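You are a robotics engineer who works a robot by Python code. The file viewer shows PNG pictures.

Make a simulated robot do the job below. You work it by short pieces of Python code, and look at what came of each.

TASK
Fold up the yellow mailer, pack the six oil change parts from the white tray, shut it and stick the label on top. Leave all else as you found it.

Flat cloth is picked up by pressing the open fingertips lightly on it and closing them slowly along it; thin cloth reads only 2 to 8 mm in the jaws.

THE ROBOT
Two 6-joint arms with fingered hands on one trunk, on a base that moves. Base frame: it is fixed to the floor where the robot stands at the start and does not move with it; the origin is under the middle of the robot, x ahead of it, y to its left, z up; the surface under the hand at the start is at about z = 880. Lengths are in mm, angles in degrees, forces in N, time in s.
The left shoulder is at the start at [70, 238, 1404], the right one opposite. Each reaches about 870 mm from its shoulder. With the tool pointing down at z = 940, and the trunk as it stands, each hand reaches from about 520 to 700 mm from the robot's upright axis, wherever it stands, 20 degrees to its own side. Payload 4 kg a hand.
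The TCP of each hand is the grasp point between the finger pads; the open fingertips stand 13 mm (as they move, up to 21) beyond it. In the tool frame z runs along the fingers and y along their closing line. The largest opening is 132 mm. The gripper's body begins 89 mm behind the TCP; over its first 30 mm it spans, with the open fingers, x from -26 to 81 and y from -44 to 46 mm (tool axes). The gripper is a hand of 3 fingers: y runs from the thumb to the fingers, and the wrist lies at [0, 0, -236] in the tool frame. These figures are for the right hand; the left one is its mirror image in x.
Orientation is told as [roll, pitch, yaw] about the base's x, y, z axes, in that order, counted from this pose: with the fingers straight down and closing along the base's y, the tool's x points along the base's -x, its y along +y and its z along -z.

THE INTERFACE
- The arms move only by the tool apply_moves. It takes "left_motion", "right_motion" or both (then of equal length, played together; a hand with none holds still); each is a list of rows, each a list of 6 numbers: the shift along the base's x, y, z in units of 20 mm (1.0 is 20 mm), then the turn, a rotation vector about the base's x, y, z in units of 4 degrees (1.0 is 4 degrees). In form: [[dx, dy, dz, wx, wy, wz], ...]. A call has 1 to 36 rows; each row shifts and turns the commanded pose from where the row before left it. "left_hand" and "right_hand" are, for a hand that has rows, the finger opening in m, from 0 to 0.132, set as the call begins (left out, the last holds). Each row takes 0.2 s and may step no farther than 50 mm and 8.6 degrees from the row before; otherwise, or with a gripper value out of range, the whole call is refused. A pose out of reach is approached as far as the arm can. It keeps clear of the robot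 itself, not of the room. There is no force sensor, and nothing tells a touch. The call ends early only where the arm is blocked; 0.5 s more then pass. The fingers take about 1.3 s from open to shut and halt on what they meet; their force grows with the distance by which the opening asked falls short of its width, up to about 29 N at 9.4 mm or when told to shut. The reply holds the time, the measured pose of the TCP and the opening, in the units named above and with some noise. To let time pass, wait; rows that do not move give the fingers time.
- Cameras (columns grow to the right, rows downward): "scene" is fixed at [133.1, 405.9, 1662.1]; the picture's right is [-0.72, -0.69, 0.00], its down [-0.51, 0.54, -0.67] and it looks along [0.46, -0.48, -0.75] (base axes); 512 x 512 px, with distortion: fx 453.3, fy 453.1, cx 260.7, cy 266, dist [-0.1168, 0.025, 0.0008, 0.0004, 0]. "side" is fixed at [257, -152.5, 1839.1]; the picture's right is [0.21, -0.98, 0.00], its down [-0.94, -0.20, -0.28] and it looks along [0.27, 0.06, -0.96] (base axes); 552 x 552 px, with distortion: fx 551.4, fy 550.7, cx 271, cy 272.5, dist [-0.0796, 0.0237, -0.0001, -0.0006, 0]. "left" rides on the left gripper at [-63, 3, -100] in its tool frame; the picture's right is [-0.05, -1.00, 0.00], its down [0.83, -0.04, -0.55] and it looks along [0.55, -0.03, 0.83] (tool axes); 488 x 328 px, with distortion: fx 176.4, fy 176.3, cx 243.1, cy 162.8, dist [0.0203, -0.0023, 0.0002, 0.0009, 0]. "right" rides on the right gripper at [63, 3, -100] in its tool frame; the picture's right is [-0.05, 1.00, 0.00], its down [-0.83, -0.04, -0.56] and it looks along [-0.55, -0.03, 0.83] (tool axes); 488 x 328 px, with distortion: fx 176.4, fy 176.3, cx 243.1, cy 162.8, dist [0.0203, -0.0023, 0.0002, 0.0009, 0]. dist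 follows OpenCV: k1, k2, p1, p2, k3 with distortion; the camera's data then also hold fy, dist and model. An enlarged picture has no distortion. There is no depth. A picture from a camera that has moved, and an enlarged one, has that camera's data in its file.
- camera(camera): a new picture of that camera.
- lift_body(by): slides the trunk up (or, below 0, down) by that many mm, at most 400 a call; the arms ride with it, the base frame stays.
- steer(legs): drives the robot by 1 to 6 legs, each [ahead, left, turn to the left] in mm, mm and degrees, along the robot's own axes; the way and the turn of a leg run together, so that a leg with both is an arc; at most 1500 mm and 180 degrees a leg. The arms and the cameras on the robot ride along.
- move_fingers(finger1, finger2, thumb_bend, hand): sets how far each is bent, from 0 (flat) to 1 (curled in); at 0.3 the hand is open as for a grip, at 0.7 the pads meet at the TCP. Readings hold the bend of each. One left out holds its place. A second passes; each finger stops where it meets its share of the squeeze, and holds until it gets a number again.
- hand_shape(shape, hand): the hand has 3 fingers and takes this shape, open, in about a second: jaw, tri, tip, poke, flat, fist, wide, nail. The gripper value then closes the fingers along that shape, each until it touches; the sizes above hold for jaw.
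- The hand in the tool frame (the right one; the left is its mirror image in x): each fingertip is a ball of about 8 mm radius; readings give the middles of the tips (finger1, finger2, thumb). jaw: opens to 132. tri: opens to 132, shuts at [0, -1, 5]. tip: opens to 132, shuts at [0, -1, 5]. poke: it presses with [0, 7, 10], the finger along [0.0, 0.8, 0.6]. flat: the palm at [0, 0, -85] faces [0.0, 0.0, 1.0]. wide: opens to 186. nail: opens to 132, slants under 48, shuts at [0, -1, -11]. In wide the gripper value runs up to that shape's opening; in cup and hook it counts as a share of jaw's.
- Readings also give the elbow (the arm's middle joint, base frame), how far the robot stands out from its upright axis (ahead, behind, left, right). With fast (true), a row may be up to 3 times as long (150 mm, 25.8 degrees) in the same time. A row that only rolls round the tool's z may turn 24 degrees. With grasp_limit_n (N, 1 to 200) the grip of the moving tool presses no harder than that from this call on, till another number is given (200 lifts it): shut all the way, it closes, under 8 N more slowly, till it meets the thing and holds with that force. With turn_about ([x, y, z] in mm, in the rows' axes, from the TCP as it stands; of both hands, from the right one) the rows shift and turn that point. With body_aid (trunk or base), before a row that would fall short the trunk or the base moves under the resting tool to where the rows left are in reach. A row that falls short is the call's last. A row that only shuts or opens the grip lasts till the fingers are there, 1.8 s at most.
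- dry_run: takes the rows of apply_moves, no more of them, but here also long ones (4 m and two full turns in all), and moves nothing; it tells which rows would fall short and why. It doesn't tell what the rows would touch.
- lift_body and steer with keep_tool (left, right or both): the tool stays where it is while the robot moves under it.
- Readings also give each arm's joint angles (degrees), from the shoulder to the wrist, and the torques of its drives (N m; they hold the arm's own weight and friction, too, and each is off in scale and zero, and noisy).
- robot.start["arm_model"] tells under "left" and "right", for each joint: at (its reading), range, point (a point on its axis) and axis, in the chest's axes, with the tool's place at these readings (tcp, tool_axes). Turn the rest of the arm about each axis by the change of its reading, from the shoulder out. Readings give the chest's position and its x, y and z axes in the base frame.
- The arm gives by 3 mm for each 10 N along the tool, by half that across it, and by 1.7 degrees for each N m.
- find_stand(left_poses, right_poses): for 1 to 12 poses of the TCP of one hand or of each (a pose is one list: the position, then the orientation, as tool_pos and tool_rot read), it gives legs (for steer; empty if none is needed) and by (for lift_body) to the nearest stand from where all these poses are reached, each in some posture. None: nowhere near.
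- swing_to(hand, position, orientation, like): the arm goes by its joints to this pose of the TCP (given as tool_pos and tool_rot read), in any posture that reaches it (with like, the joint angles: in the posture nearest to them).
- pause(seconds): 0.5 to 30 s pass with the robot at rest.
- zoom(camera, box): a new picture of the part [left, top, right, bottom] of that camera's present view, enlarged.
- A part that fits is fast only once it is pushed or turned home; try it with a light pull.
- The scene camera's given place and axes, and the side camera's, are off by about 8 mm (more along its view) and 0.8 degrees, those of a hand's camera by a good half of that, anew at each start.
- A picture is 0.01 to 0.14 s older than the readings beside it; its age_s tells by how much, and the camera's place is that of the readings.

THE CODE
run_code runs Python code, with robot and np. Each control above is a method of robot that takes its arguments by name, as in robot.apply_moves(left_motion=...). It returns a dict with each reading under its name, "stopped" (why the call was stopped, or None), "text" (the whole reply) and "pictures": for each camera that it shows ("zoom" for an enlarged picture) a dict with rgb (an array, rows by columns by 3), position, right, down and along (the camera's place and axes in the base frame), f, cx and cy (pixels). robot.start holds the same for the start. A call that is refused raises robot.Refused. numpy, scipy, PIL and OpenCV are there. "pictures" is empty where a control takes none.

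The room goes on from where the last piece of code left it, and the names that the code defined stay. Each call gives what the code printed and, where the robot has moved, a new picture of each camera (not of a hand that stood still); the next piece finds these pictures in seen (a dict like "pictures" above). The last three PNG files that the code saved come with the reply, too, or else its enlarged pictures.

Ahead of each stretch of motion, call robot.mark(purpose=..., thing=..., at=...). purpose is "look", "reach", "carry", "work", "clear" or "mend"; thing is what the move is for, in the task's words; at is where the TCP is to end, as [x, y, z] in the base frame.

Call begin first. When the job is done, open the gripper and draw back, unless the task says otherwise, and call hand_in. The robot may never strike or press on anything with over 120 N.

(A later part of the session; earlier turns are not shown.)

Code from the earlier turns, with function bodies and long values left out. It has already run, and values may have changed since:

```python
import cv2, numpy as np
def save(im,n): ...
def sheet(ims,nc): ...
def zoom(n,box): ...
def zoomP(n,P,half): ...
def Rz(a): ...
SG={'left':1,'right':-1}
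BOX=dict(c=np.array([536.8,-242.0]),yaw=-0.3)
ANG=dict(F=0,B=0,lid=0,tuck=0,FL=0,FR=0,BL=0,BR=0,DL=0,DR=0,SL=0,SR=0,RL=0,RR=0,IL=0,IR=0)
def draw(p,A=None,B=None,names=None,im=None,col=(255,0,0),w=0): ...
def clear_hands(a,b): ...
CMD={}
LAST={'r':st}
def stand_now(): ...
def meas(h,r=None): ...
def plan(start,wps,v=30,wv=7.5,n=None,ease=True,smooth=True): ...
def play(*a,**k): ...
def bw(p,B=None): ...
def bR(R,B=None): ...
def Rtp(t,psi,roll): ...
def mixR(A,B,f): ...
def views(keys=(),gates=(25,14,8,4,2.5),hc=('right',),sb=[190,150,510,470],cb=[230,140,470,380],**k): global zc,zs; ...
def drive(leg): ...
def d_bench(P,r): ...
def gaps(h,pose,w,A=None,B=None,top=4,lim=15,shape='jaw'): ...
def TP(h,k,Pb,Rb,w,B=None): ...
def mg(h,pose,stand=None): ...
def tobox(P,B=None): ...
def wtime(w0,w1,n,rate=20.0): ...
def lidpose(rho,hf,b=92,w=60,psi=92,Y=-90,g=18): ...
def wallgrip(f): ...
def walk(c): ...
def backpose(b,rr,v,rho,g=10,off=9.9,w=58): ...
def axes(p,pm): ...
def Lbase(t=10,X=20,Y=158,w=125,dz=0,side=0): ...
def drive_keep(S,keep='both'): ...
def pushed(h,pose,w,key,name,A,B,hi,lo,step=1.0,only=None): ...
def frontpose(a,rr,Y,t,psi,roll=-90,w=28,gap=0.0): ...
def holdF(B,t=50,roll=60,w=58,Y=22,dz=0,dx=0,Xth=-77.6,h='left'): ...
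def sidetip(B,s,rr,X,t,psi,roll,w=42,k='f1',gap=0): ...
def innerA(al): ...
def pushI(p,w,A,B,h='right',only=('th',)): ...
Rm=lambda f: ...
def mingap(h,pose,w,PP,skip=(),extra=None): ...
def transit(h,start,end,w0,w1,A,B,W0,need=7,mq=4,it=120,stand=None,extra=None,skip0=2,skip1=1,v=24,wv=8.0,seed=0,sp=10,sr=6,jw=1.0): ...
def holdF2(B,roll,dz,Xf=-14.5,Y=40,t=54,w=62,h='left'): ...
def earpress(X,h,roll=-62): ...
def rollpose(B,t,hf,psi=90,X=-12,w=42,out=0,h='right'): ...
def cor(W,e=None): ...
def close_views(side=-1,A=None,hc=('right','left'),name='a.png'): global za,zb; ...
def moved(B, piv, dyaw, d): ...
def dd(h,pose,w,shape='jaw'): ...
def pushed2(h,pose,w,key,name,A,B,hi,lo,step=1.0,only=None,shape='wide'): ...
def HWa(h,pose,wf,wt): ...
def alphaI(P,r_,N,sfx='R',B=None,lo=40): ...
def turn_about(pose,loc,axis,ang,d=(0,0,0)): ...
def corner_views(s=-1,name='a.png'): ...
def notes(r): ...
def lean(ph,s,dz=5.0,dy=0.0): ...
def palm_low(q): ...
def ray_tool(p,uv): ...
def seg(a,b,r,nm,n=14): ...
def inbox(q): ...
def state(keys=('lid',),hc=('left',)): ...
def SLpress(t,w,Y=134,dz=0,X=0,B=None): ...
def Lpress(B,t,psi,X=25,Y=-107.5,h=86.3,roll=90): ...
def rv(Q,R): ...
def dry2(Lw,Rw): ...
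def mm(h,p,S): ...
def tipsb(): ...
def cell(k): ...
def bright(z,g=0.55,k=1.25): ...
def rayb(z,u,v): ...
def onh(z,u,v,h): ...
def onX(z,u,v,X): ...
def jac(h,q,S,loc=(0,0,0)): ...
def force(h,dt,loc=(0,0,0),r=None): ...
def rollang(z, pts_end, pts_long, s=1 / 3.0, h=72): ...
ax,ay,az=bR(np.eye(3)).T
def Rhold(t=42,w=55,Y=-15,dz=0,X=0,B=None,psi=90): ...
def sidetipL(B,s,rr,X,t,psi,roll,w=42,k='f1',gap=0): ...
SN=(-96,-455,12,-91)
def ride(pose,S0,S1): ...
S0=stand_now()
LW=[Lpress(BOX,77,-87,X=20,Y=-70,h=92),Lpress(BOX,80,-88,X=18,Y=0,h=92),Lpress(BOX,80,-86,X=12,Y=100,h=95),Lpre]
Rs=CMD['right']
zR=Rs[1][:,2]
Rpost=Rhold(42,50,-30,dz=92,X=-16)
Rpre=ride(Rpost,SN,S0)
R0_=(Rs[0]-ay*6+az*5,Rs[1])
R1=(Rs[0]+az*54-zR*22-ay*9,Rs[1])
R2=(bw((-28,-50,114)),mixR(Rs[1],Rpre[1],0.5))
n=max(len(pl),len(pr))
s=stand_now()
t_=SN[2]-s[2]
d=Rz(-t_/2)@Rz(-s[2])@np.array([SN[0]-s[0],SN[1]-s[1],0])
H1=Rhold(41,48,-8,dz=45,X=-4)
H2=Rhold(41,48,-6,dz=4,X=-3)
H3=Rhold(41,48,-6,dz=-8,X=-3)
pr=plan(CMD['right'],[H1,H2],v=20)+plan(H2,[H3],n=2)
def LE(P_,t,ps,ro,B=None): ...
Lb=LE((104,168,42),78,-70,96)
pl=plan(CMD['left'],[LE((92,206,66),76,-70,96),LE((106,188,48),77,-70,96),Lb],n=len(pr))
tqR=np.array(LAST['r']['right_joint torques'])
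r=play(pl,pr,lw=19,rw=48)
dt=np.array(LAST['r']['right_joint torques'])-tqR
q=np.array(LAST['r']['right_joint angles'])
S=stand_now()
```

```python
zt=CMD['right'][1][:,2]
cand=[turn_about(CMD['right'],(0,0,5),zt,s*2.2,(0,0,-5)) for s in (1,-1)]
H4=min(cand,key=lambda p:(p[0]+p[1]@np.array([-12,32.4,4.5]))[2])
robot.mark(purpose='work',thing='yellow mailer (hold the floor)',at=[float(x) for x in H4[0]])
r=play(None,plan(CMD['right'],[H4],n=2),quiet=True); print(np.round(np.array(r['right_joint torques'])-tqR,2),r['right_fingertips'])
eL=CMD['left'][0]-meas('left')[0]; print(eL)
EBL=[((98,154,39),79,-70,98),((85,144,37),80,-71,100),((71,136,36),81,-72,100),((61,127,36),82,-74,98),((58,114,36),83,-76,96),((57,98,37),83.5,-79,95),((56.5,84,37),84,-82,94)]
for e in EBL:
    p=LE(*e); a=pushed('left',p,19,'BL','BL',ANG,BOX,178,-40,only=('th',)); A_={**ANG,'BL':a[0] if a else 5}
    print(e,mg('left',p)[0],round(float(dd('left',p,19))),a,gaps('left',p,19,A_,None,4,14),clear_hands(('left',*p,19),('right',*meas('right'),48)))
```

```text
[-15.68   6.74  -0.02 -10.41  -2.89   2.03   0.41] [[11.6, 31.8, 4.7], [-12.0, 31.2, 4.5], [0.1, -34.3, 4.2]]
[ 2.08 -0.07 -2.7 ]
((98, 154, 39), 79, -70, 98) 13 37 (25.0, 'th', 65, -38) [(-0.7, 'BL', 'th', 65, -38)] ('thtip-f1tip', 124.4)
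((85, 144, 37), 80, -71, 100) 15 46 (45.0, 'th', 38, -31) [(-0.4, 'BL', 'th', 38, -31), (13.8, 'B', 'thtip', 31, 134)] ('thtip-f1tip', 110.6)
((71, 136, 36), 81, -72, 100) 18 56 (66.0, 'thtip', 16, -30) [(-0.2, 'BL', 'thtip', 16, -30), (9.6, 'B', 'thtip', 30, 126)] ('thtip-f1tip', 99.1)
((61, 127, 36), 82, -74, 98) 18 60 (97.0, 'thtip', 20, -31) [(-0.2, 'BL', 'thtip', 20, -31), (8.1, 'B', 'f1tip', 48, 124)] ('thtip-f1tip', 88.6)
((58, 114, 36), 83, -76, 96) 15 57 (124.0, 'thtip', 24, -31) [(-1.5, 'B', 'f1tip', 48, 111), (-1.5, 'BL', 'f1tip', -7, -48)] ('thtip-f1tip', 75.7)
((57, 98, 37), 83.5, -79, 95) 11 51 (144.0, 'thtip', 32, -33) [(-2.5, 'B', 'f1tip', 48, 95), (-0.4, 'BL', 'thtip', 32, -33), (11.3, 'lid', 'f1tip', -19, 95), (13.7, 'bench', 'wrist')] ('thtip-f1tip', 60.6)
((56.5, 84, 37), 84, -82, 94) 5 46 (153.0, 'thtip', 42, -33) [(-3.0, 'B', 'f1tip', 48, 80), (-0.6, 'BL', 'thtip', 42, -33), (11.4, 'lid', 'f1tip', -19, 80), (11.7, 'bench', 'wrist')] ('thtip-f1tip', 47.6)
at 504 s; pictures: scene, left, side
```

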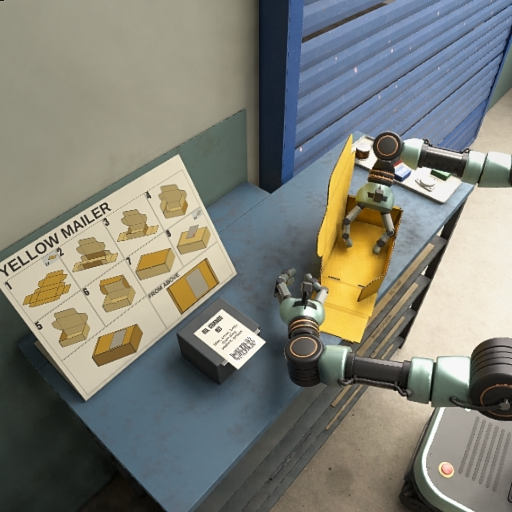

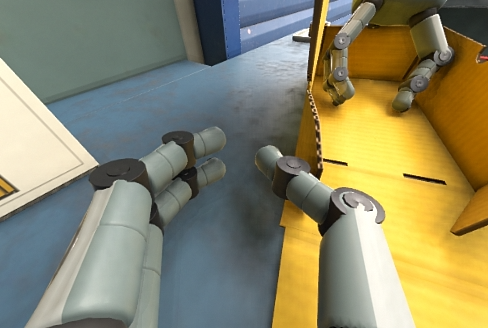

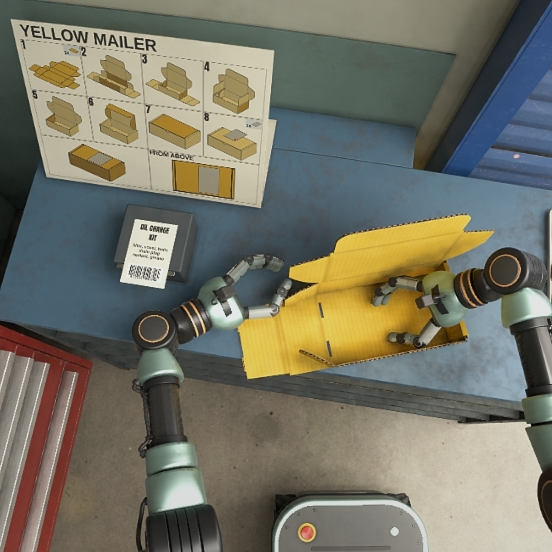

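```python
EBL=[((98,154,39),79,-70,98),((86,144,37),80,-71,100),((73,136,36),81,-72,100),((65,127,36),82,-74,98),((63,114,36),82.5,-75,96),((62.5,98,37),83,-77,95),((62.5,81,37),83,-78,94)]
for e in EBL[-3:]:
    p=LE(*e); a=pushed('left',p,19,'BL','BL',ANG,BOX,178,-40,only=('th',)); A_={**ANG,'BL':a[0] if a else 5}
    print(e,mg('left',p)[0],a,gaps('left',p,19,A_,None,4,14))
eL=np.array([2.3,0,-2.])
pa=plan(CMD['left'],cor([LE(*e) for e in EBL],eL),v=12,wv=6)
robot.mark(purpose='work',thing='yellow mailer (rear left ear)',at=[float(x) for x in pa[-1][0]])
r=play(pa,None); ANG.update(BL=160)
views((),hc=('left',),sb=[190,170,510,450],cb=[250,120,470,380]); tipsb()
ze=zoomP('side',bw((45,85,60)),35); zr=zoom('right',[230,0,370,95]); save(sheet([draw(ze),ze['rgb'],draw(zr)],3),'b.png')
```

```text
((63, 114, 36), 82.5, -75, 96) 15 (134.0, 'thtip', 18, -31) [(-0.0, 'BL', 'thtip', 18, -31), (3.6, 'B', 'f1tip', 48, 111)]
((62.5, 98, 37), 83, -77, 95) 12 (154.0, 'thtip', 28, -33) [(-0.3, 'BL', 'thtip', 28, -33), (3.1, 'B', 'f1tip', 48, 95), (13.8, 'lid', 'f1tip', -18, 95)]
((62.5, 81, 37), 83, -78, 94) 11 (164.0, 'thtip', 42, -33) [(-0.0, 'BL', 'thtip', 42, -33), (3.3, 'B', 'f1tip', 48, 78)]
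t 506.6 stopped None stand [ -94.6 -445.6   12.2  -90.8]
left [ 516.4 -207.4  916.2] w 18.5 q [ 33   8  40  95 -73 -19]  err [-2.66  0.17  1.  ] rot [0.13 0.1  0.37]
right [ 489.  -309.8  900. ] w 49.0 q [ 47  -9  41  35 -91 -13]  err [ 0.22  2.08 14.51] rot [ 0.67 -0.23  0.74]
box [ 490.41 -306.19   22.73] {} n 694 rms 0.89
left [[78.0, 77.7, 48.2], [78.0, 80.9, 24.0], [46.5, 74.8, 35.0]]
right [[26.8, 12.8, 27.2], [31.5, -4.1, 11.3], [-35.2, -4.5, 13.2]]
at 507 s; pictures: scene, left, side, a.png, b.png
```

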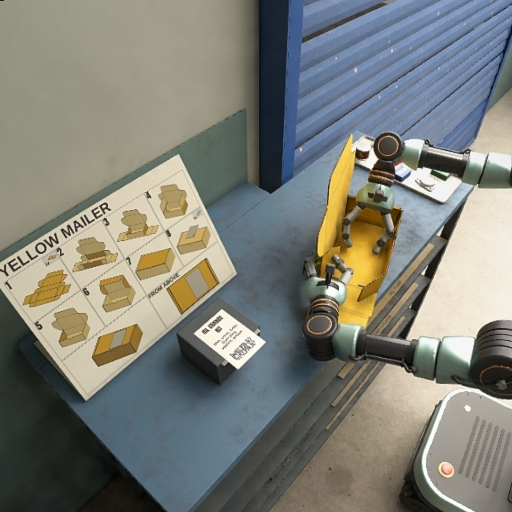

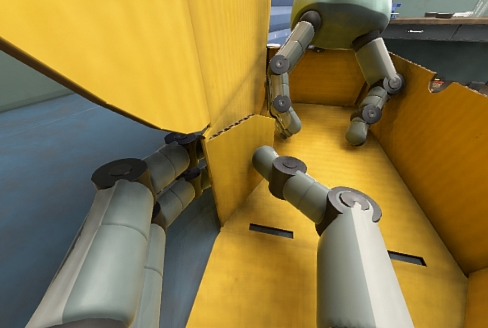

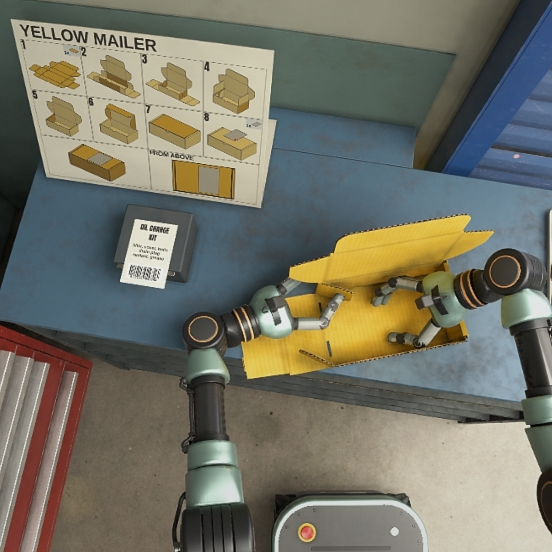

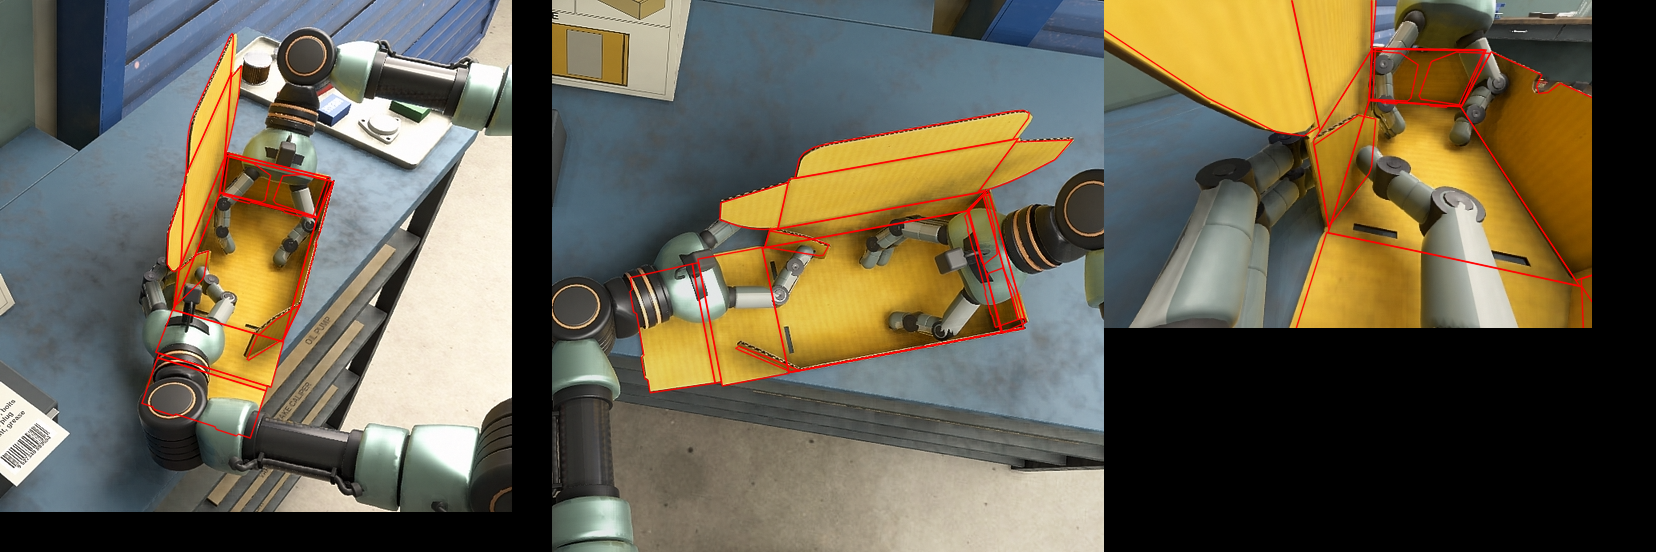

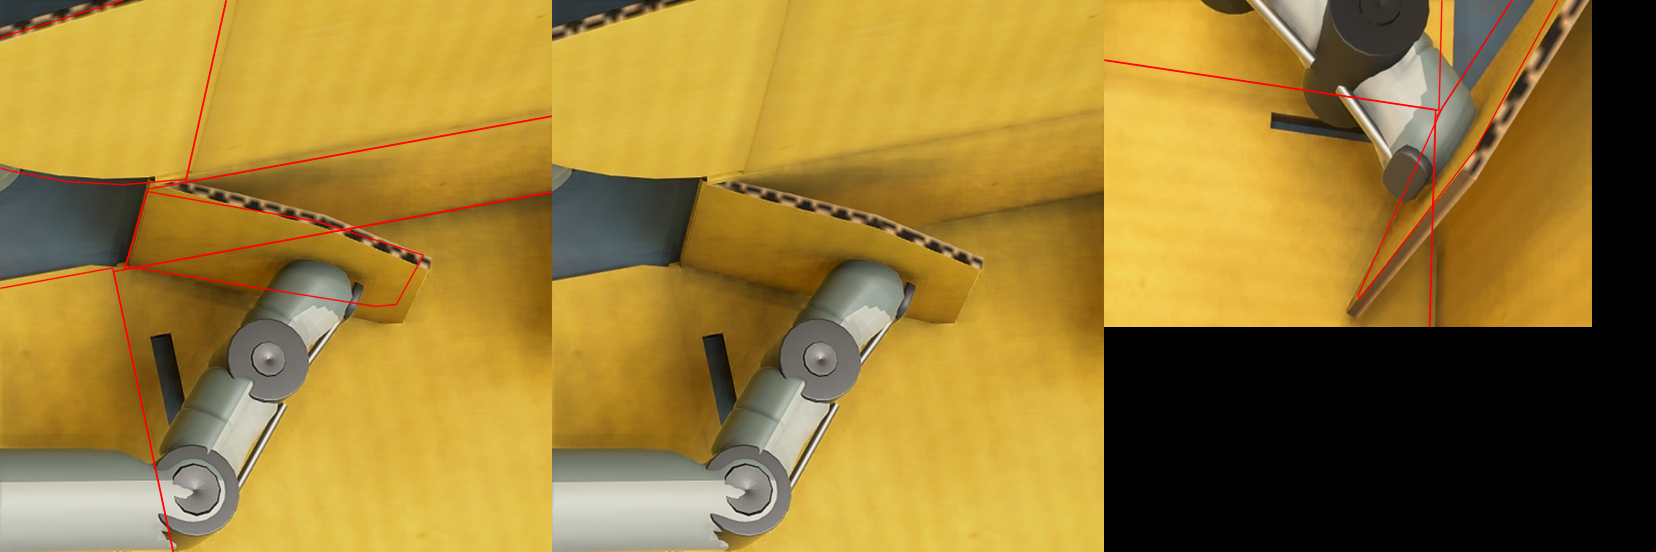

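```python
pa=plan(CMD['left'],cor([LE((64,73,37),83,-78,94)],eL),n=2)
robot.mark(purpose='work',thing='yellow mailer (rear left ear)',at=[float(x) for x in pa[-1][0]])
r=play(pa,None,quiet=True); ze=zoomP('side',bw((45,85,60)),35)
W=cor([LE((62.5,100,37),83,-77,95),LE((62,128,38),82,-76,94),LE((35,165,44),81,-80,90),LE((-20,186,46),80,-85,86),LE((-66,186,45),80,-88,84)],eL)
pb=plan(pa[-1],W,v=20)
for p in pb: print(np.round(tobox(p[0]-eL)),mg('left',p)[0],gaps('left',(p[0]-eL,p[1]),19,{**ANG,'BL':92},top=2,lim=12))
robot.mark(purpose='reach',thing='yellow mailer (front left ear)',at=[float(x) for x in pb[-1][0]])
r=play(pb,None); ANG.update(BL=90)
views((),hc=('right',),sb=[190,170,510,450],cb=[250,120,470,380]); tipsb()
ze2=zoomP('side',bw((0,110,50)),55); save(sheet([draw(ze,{**ANG,'BL':163,'B':87}),draw(ze2),ze2['rgb']],3),'b.png')
```

```text
[63. 82. 37.] 9 [(-10.6, 'BL', 'th', 50, -36), (4.1, 'B', 'f1tip', 48, 78)]
[63. 99. 37.] 11 [(-10.2, 'BL', 'th', 44, -34), (3.2, 'B', 'f1tip', 48, 96)]
[ 63. 117.  37.] 12 [(-7.9, 'BL', 'thtip', 20, -33), (4.2, 'B', 'f1tip', 48, 114)]
[ 61. 132.  38.] 14 [(3.8, 'BL', 'thtip', 22, -34)]
[ 53. 148.  41.] 15 []
[ 41. 162.  43.] 18 []
[ 26. 169.  45.] 22 []
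[ 10. 175.  45.] 26 [(11.0, 'FL', 'th', 84, 43)]
[ -7. 181.  46.] 30 [(7.4, 'FL', 'thtip', 78, 40)]
[-23. 187.  46.] 32 [(8.4, 'FL', 'thtip', 74, 42)]
[-39. 189.  46.] 31 []
[-57. 187.  45.] 31 [(9.3, 'FL', 'f1tip', 77, 50)]
[-66. 186.  45.] 31 [(10.0, 'FL', 'f1tip', 71, 50)]
t 511.4 stopped None stand [ -94.6 -445.6   12.2  -91.2]
left [ 360.6 -158.4  922.5] w 18.3 q [ 10  23  71 103 -84   0]  err [ 0.63  1.72 -0.7 ] rot [ 0.12 -0.26  0.12]
right [ 489.  -311.5  901.1] w 48.5 q [ 47  -9  41  35 -91 -13]  err [ 0.22  0.38 15.61] rot [ 0.76 -0.54  0.58]
box [ 490.58 -306.1    22.52] {} n 819 rms 0.99
left [[-45.1, 180.2, 51.5], [-47.1, 184.1, 27.2], [-81.2, 181.3, 44.0]]
right [[25.9, 11.2, 28.4], [30.7, -5.6, 12.6], [-36.0, -6.2, 14.1]]
at 511 s; pictures: scene, left, side, a.png, b.png
```

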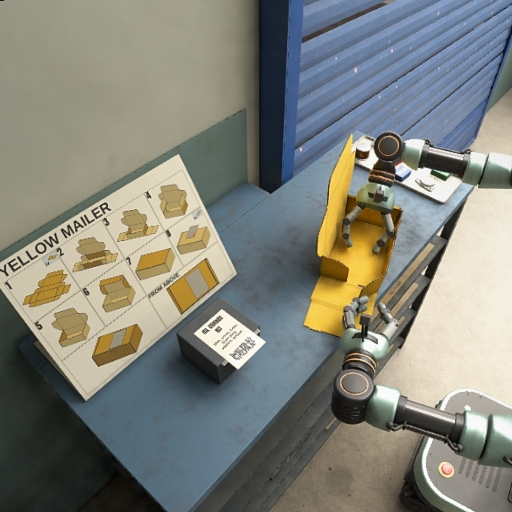

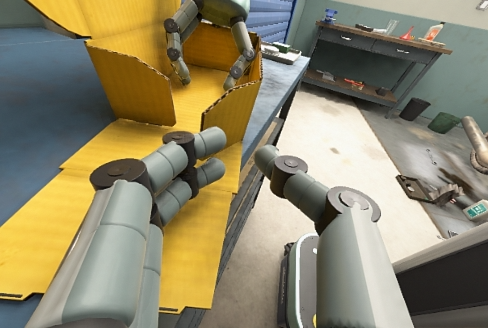

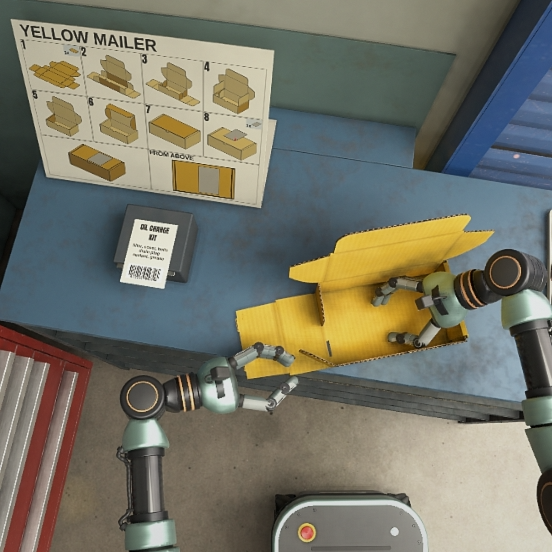

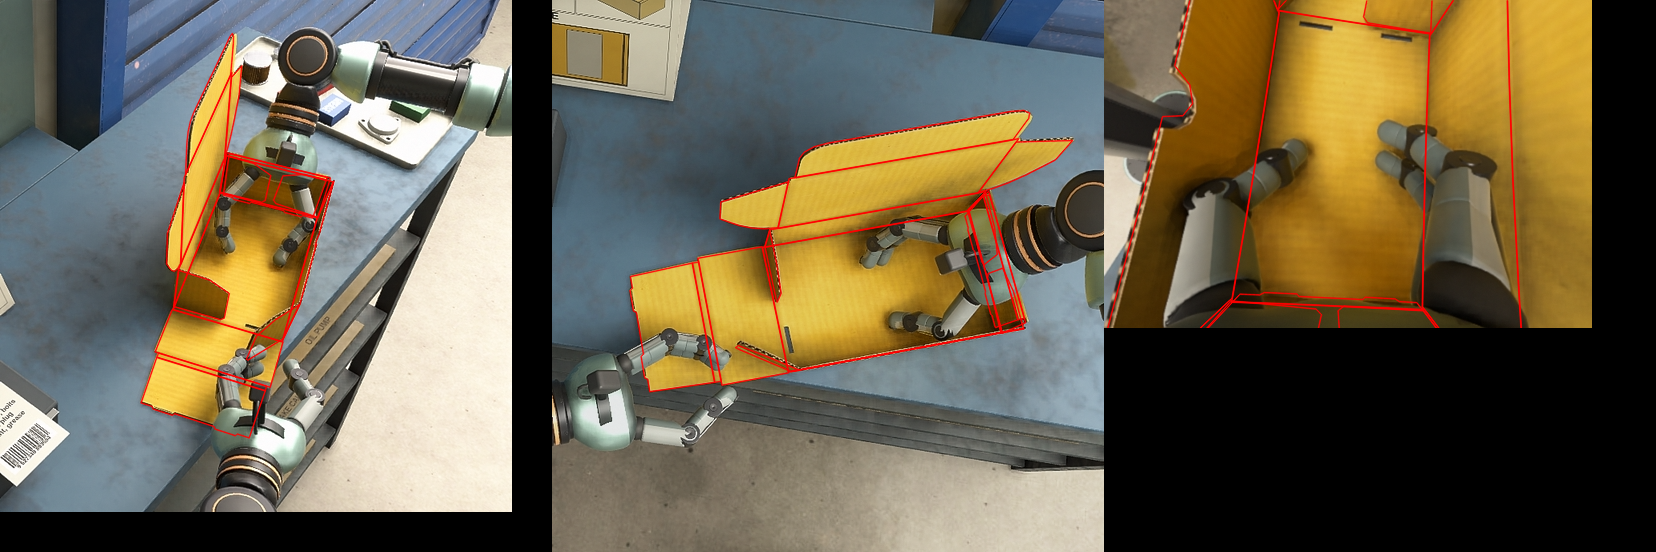

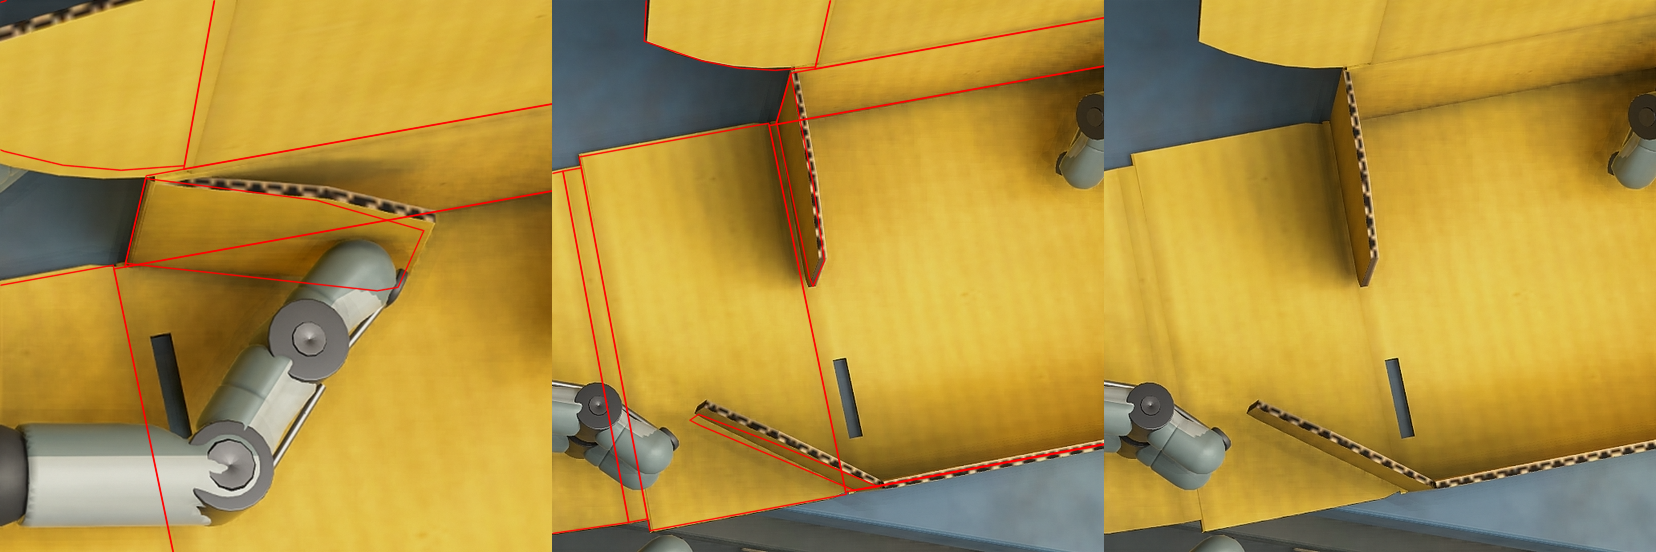

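```python
ANG.update(FL=35)
EFL=[((-74,166,43),81,-90,84),((-73,148,42),82,-90,84),((-68,131,42),83,-90,84),((-67,116,42),83,-90,85),((-66,98,42),84,-90,85),((-65,78,42),84,-90,85)]
for e in EFL:
    p=LE(*e); a=pushed('left',p,19,'FL','FL',ANG,BOX,178,-40,only=('f1','f2')); A_={**ANG,'FL':a[0] if a else 35}
    print(e,mg('left',p)[0],a,gaps('left',p,19,A_,None,4,14),clear_hands(('left',*p,19),('right',*meas('right'),48)))
eL=np.array([1.0,-0.8,0.])
pa=plan(CMD['left'],cor([LE(*e) for e in EFL],eL),v=13,wv=6)
robot.mark(purpose='work',thing='yellow mailer (front left ear)',at=[float(x) for x in pa[-1][0]])
r=play(pa,None); ANG.update(FL=160); tipsb()
ze=zoomP('side',bw((-50,85,60)),35); zs_=zoomP('scene',bw((-50,85,60)),35); save(sheet([draw(ze),draw(zs_),draw(zoom('right',[120,0,260,95]))],3),'b.png')
```

```text
((-74, 166, 43), 81, -90, 84) 30 (32.0, 'f1tip', 65, 49) [(-0.1, 'FL', 'f1tip', 65, 49)] ('f1tip-thtip', 153.0)
((-73, 148, 42), 82, -90, 84) 30 (46.0, 'f1', 58, 47) [(-0.2, 'FL', 'f1', 58, 47)] ('f2tip-thtip', 135.1)
((-68, 131, 42), 83, -90, 84) 30 (79.0, 'f1tip', 24, 48) [(-0.1, 'FL', 'f1tip', 24, 48), (12.0, 'F', 'thtip', 43, -126)] ('f2tip-thtip', 117.4)
((-67, 116, 42), 83, -90, 85) 31 (117.0, 'f1tip', 20, 48) [(-0.2, 'FL', 'f1tip', 20, 48), (4.8, 'F', 'thtip', 43, -111)] ('f2tip-thtip', 102.4)
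((-66, 98, 42), 84, -90, 85) 32 (152.0, 'f2tip', 23, 25) [(-0.1, 'FL', 'f2tip', 23, 25), (3.8, 'F', 'thtip', 43, -93)] ('f2tip-thtip', 84.4)
((-65, 78, 42), 84, -90, 85) 31 (164.0, 'f2tip', 40, 25) [(-0.0, 'FL', 'f2tip', 40, 25), (2.8, 'F', 'thtip', 43, -73)] ('f2tip-thtip', 64.7)
t 514.0 stopped None stand [ -94.6 -445.6   12.2  -91.2]
left [ 402.2 -259.2  922.3] w 18.4 q [ 14   9  69  94 -82  -1]  err [0.54 0.53 0.1 ] rot [ 0.22 -0.35  0.4 ]
right [ 488.9 -311.6  901.1] w 48.4 q [ 47  -9  41  35 -91 -13]  err [ 0.12  0.28 15.61] rot [ 0.75 -0.36  0.51]
left [[-45.6, 71.0, 52.2], [-47.0, 73.4, 27.5], [-81.5, 73.0, 43.7]]
right [[25.8, 11.1, 28.4], [30.5, -5.7, 12.5], [-36.2, -6.2, 14.2]]
at 514 s; pictures: scene, left, side, b.png
```

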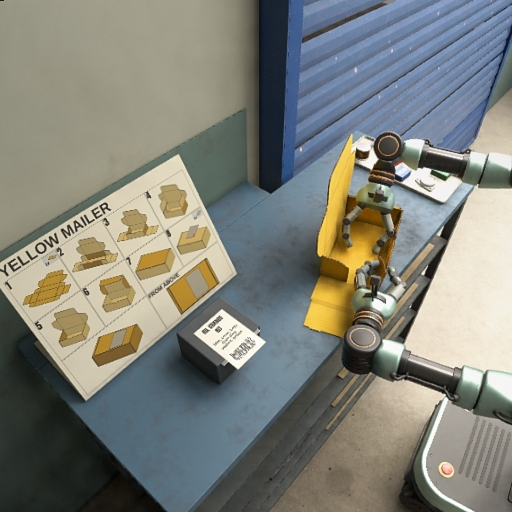

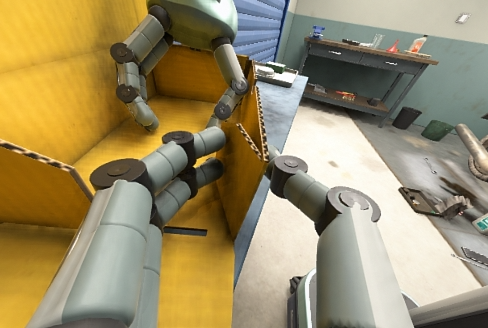

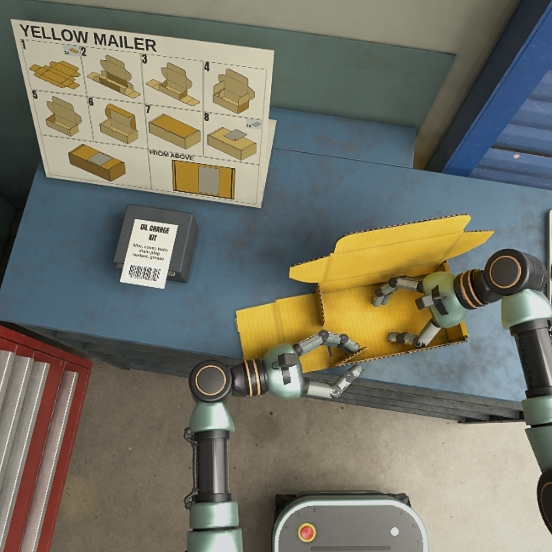

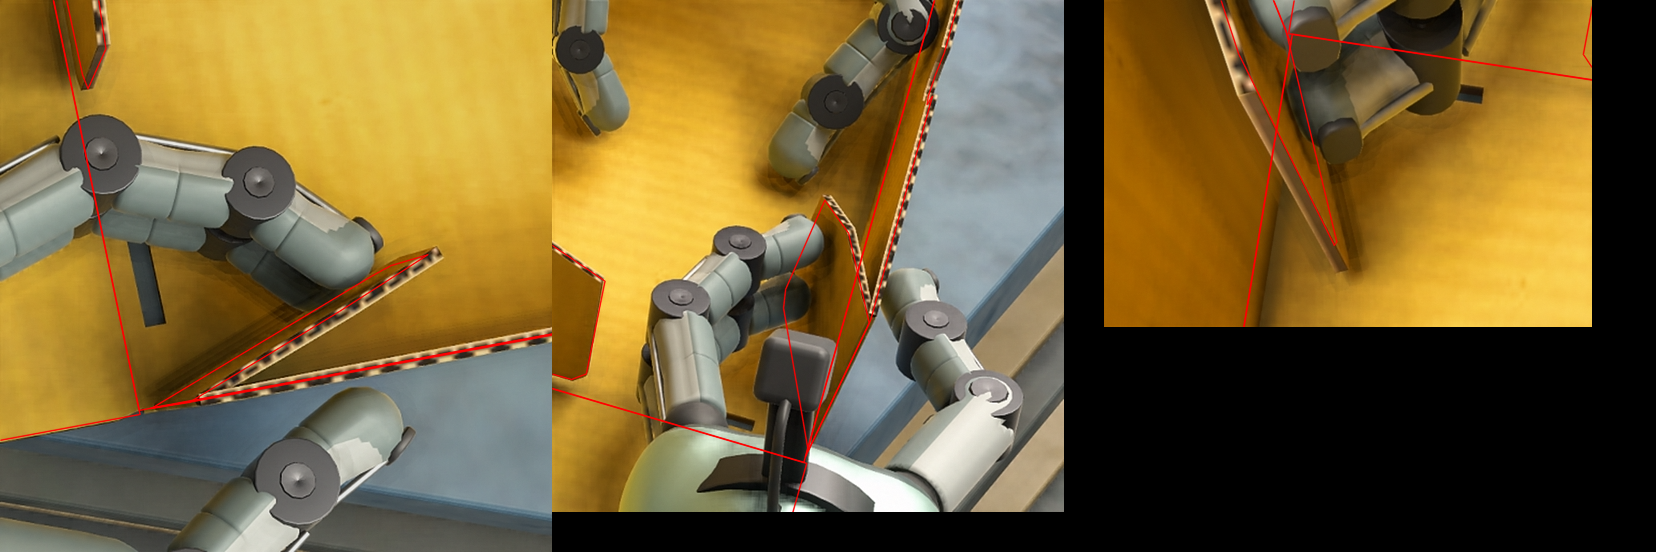

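```python
An={**ANG,'FL':90,'BL':90}
SPL=[(0,62,-62,102,48,-62,42,'f1',5),(6,62,-61,101,49,-62),(14,60,-59,100,50,-62),(35,57,-56,97,55,-64),(60,54,-53,93,66,-64),(80,53,-44,90,78,-58),(88,53,-26,90,83,-36,42,'f1',2),(89.5,52,-4,90,84,-12,42,'f1',2.5)]
WS=[sidetipL(BOX,*x) for x in SPL]
for x,p in zip(SPL,WS): print(x[:3],mg('left',p),gaps('left',p,42,{**An,'SL':x[0]},None,4,14))
ax,ay,az=bR(np.eye(3)).T
W=[LE((-66,100,42),84,-90,85),LE((-68,130,43),84,-88,83),LE((-95,165,45),88,-76,75),LE((-122,185,25),96,-60,66),(WS[0][0]-34*ax+12*ay+4*az,Rz(-3)@WS[0][1]),(WS[0][0]-17*ax+7*ay-2*az,WS[0][1])]
pa=plan(CMD['left'],cor([LE((-66.2,72,42),84,-90,85)],eL),n=2)
pb=plan(pa[-1],cor(W,eL),v=22)
for p,w in zip(pb,wtime(19,42,len(pb))): print(np.round(tobox(p[0]-eL)),mg('left',p)[0],gaps('left',(p[0]-eL,p[1]),w,An,top=3,lim=12))
```

```text
(0, 62, -62) (25, [-11, 7, 72, 138, -56, -19]) [(0.4, 'bench', 'f1tip'), (5.0, 'SL', 'f1tip', 61, 62), (6.8, 'RL', 'f1tip', -7, 62), (10.0, 'IL', 'f1tip', -7, 62)]
(6, 62, -61) (27, [-12, 8, 77, 136, -54, -15]) [(-0.3, 'bench', 'f1tip'), (0.0, 'SL', 'f1tip', 61, 60), (2.5, 'RL', 'f1tip', -7, 60), (6.1, 'IL', 'f1tip', -7, 61)]
(14, 60, -59) (30, [-13, 9, 79, 134, -52, -12]) [(-0.3, 'bench', 'f2tip'), (-0.0, 'SL', 'f1tip', 59, 58), (3.8, 'RL', 'f1tip', -9, 59), (8.2, 'IL', 'f1tip', -9, 59)]
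(35, 57, -56) (34, [-12, 11, 85, 126, -51, -3]) [(-2.6, 'bench', 'f2tip'), (-0.0, 'SL', 'f1tip', 56, 55), (6.0, 'RL', 'f1tip', -12, 55), (11.7, 'IL', 'f1tip', -19, 55)]
(60, 54, -53) (37, [-8, 14, 87, 115, -58, 11]) [(-0.0, 'SL', 'f1tip', 53, 52), (3.3, 'bench', 'f2'), (8.5, 'RL', 'f1tip', -15, 52)]
(80, 53, -44) (38, [1, 16, 81, 108, -70, 24]) [(-0.0, 'SL', 'f1tip', 53, 43), (8.9, 'FL', 'f2tip', 12, 29), (9.3, 'RL', 'f1tip', -16, 43), (9.3, 'bench', 'f2')]
(88, 53, -26) (38, [9, 16, 75, 107, -77, 48]) [(-0.9, 'IL', 'thtip', 17, 70), (0.1, 'SL', 'f2tip', 38, 45), (4.0, 'FL', 'f2tip', 24, 36), (9.3, 'RL', 'thtip', 23, 70)]
(89.5, 52, -4) (35, [16, 15, 67, 106, -80, 71]) [(-0.5, 'IL', 'thtip', 30, 27), (0.1, 'SL', 'f2tip', 46, 27), (3.0, 'FL', 'f2tip', 43, 43), (8.3, 'BL', 'f1tip', 71, -50)]
[-66.  82.  42.] 32 [(-10.4, 'FL', 'f1', 50, 47), (11.6, 'F', 'thtip', 44, -76)]
[-66. 101.  42.] 32 [(-9.8, 'FL', 'f2tip', 41, 22)]
[-66. 122.  43.] 32 [(-3.8, 'FL', 'f1tip', 35, 46)]
[-72. 139.  44.] 36 []
[-85. 156.  45.] 42 [(10.6, 'IL', 'f2', 19, 49), (11.2, 'SL', 'f2', 64, 46), (11.5, 'RL', 'f2', 2, 47)]
[-98. 167.  45.] 43 [(7.5, 'IL', 'f2', 32, 67), (8.6, 'RL', 'f2', 8, 62), (10.3, 'SL', 'f2', 78, 62)]
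[-110.  176.   40.] 43 [(8.1, 'IL', 'f2', 12, 77), (11.5, 'RL', 'f2', 19, 77)]
[-119.  183.   32.] 37 []
[-122.  184.   21.] 32 []
[-124.  174.    1.] 28 []
[-117.  168.  -11.] 24 []
[-106.  165.  -14.] 24 [(10.6, 'SL', 'f1tip', 68, 78)]
at 514 s; pictures: none, as the robot has not moved
```

```python
SPL=[(0,86,-57,102,48,-62,42,'f1',6),(6,85,-57,101,49,-62),(16,80,-57,100,50,-62),(32,70,-57,97,54,-64),(48,62,-56,95,60,-64),(63,56,-53,93,67,-64),(80,53,-44,90,78,-58),(88,53,-26,90,83,-36,42,'f1',2),(89.5,52,-4,90,84,-12,42,'f1',2.5)]
WS=[sidetipL(BOX,*x) for x in SPL]
for x,p in zip(SPL,WS): print(x[:3],mg('left',p),gaps('left',p,42,{**An,'SL':x[0]},None,4,14))
W=[LE((-66,100,42),84,-90,85),LE((-68,130,43),84,-88,83),LE((-95,170,47),88,-76,75),LE((-122,200,26),96,-60,66),(WS[0][0]-36*ax+10*ay+4*az,Rz(-3)@WS[0][1]),(WS[0][0]-18*ax+5*ay-2*az,WS[0][1]),WS[0]]
pb=plan(pa[-1],cor(W,eL),v=22)
for p,w in zip(pb,wtime(19,42,len(pb))): print(np.round(tobox(p[0]-eL)),mg('left',p)[0],gaps('left',(p[0]-eL,p[1]),w,An,top=3,lim=12))
```

```text
(0, 86, -57) (22, [-10, 10, 71, 141, -57, -19]) [(3.7, 'bench', 'f1tip'), (6.0, 'IL', 'f1tip', 9, 56), (8.8, 'RL', 'f1tip', 16, 56), (13.0, 'SL', 'f1tip', 85, 56)]
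(6, 85, -57) (24, [-12, 11, 76, 139, -55, -15]) [(0.0, 'IL', 'f1tip', 8, 56), (3.3, 'RL', 'f1tip', 15, 56), (3.5, 'bench', 'f1tip'), (8.5, 'SL', 'f1tip', 84, 56)]
(16, 80, -57) (27, [-13, 12, 81, 136, -52, -11]) [(-0.0, 'IL', 'f1tip', 3, 57), (0.7, 'RL', 'f1tip', 10, 57), (4.1, 'bench', 'f2tip'), (4.5, 'SL', 'f1tip', 79, 57)]
(32, 70, -57) (35, [-14, 13, 87, 128, -50, -3]) [(0.0, 'RL', 'f1tip', 0, 57), (0.0, 'SL', 'f1tip', 69, 56), (1.8, 'IL', 'f1tip', -6, 56), (3.7, 'bench', 'f2tip')]
(48, 62, -56) (36, [-12, 14, 88, 121, -53, 5]) [(-0.0, 'SL', 'f1tip', 61, 55), (2.5, 'RL', 'f1tip', -7, 55), (3.4, 'bench', 'f2'), (7.4, 'IL', 'f1tip', -14, 55)]
(63, 56, -53) (37, [-7, 15, 87, 115, -59, 12]) [(-0.0, 'SL', 'f1tip', 56, 52), (6.8, 'RL', 'f1tip', -13, 53), (6.8, 'bench', 'f2'), (12.6, 'IL', 'f1tip', -20, 53)]
(80, 53, -44) (38, [1, 16, 81, 108, -70, 24]) [(-0.0, 'SL', 'f1tip', 53, 43), (8.9, 'FL', 'f2tip', 12, 29), (9.3, 'RL', 'f1tip', -16, 43), (9.3, 'bench', 'f2')]
(88, 53, -26) (38, [9, 16, 75, 107, -77, 48]) [(-0.9, 'IL', 'thtip', 17, 70), (0.1, 'SL', 'f2tip', 38, 45), (4.0, 'FL', 'f2tip', 24, 36), (9.3, 'RL', 'thtip', 23, 70)]
(89.5, 52, -4) (35, [16, 15, 67, 106, -80, 71]) [(-0.5, 'IL', 'thtip', 30, 27), (0.1, 'SL', 'f2tip', 46, 27), (3.0, 'FL', 'f2tip', 43, 43), (8.3, 'BL', 'f1tip', 71, -50)]
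[-66.  81.  42.] 32 [(-10.9, 'FL', 'f2', 46, 24), (11.6, 'F', 'thtip', 44, -76)]
[-66.  99.  42.] 32 [(-10.1, 'FL', 'f1', 50, 45)]
[-66. 118.  42.] 32 [(-7.3, 'FL', 'f1tip', 35, 46)]
[-70. 135.  43.] 34 [(11.0, 'FL', 'f1tip', 31, 46)]
[-80. 152.  45.] 40 []
[-92. 166.  47.] 43 [(10.9, 'IL', 'f2', 31, 58)]
[-102.  179.   46.] 45 [(9.0, 'IL', 'f2', 14, 68)]
[-113.  191.   40.] 39 [(11.4, 'IL', 'f2', 27, 82)]
[-121.  199.   31.] 33 []
[-122.  199.   18.] 28 []
[-121.  193.   -3.] 24 []
[-112.  190.  -13.] 22 []
[-93. 184. -14.] 22 [(8.0, 'IL', 'f1tip', 12, 65), (11.7, 'RL', 'f1tip', 18, 65)]
[-84. 182. -13.] 22 [(3.7, 'bench', 'f1tip'), (6.0, 'IL', 'f1tip', 9, 56), (8.8, 'RL', 'f1tip', 16, 56)]
at 514 s; pictures: none, as the robot has not moved
```

```python
robot.mark(purpose='work',thing='yellow mailer (front left ear)',at=[float(x) for x in pa[-1][0]])
r=play(pa,None,quiet=True); ze=zoomP('side',bw((-50,85,60)),35)
robot.mark(purpose='reach',thing='yellow mailer (left side wall)',at=[float(x) for x in pb[-1][0]])
r=play(pb[:-1],None,lw=42); ANG.update(FL=90)
views((),hc=('left',),sb=[190,170,510,450],cb=[250,120,470,380]); tipsb()
ze2=zoomP('side',bw((-30,150,20)),55); save(sheet([draw(ze,{**ANG,'FL':165}),draw(ze2),zoomP('scene',bw((-50,170,10)),45)['rgb']],3),'b.png')
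```

```text
t 518.0 stopped None stand [ -94.7 -445.6   12.2  -91.2]
left [ 334.4 -171.9  866.7] w 40.9 q [-11  10  71 142 -58 -19]  err [-0.61  0.22  0.72] rot [ 0.16 -0.13 -0.08]
right [ 488.9 -311.5  901. ] w 48.5 q [ 47  -9  41  35 -91 -13]  err [ 0.12  0.38 15.51] rot [ 0.67 -0.41  0.51]
box [ 490.75 -306.06   22.5 ] {} n 855 rms 0.97
left [[-65.9, 199.8, -15.3], [-69.7, 189.7, -35.9], [-112.3, 165.3, 0.7]]
right [[25.7, 11.3, 28.2], [30.4, -5.6, 12.4], [-36.3, -6.1, 14.1]]
at 518 s; pictures: scene, left, side, a.png, b.png
```

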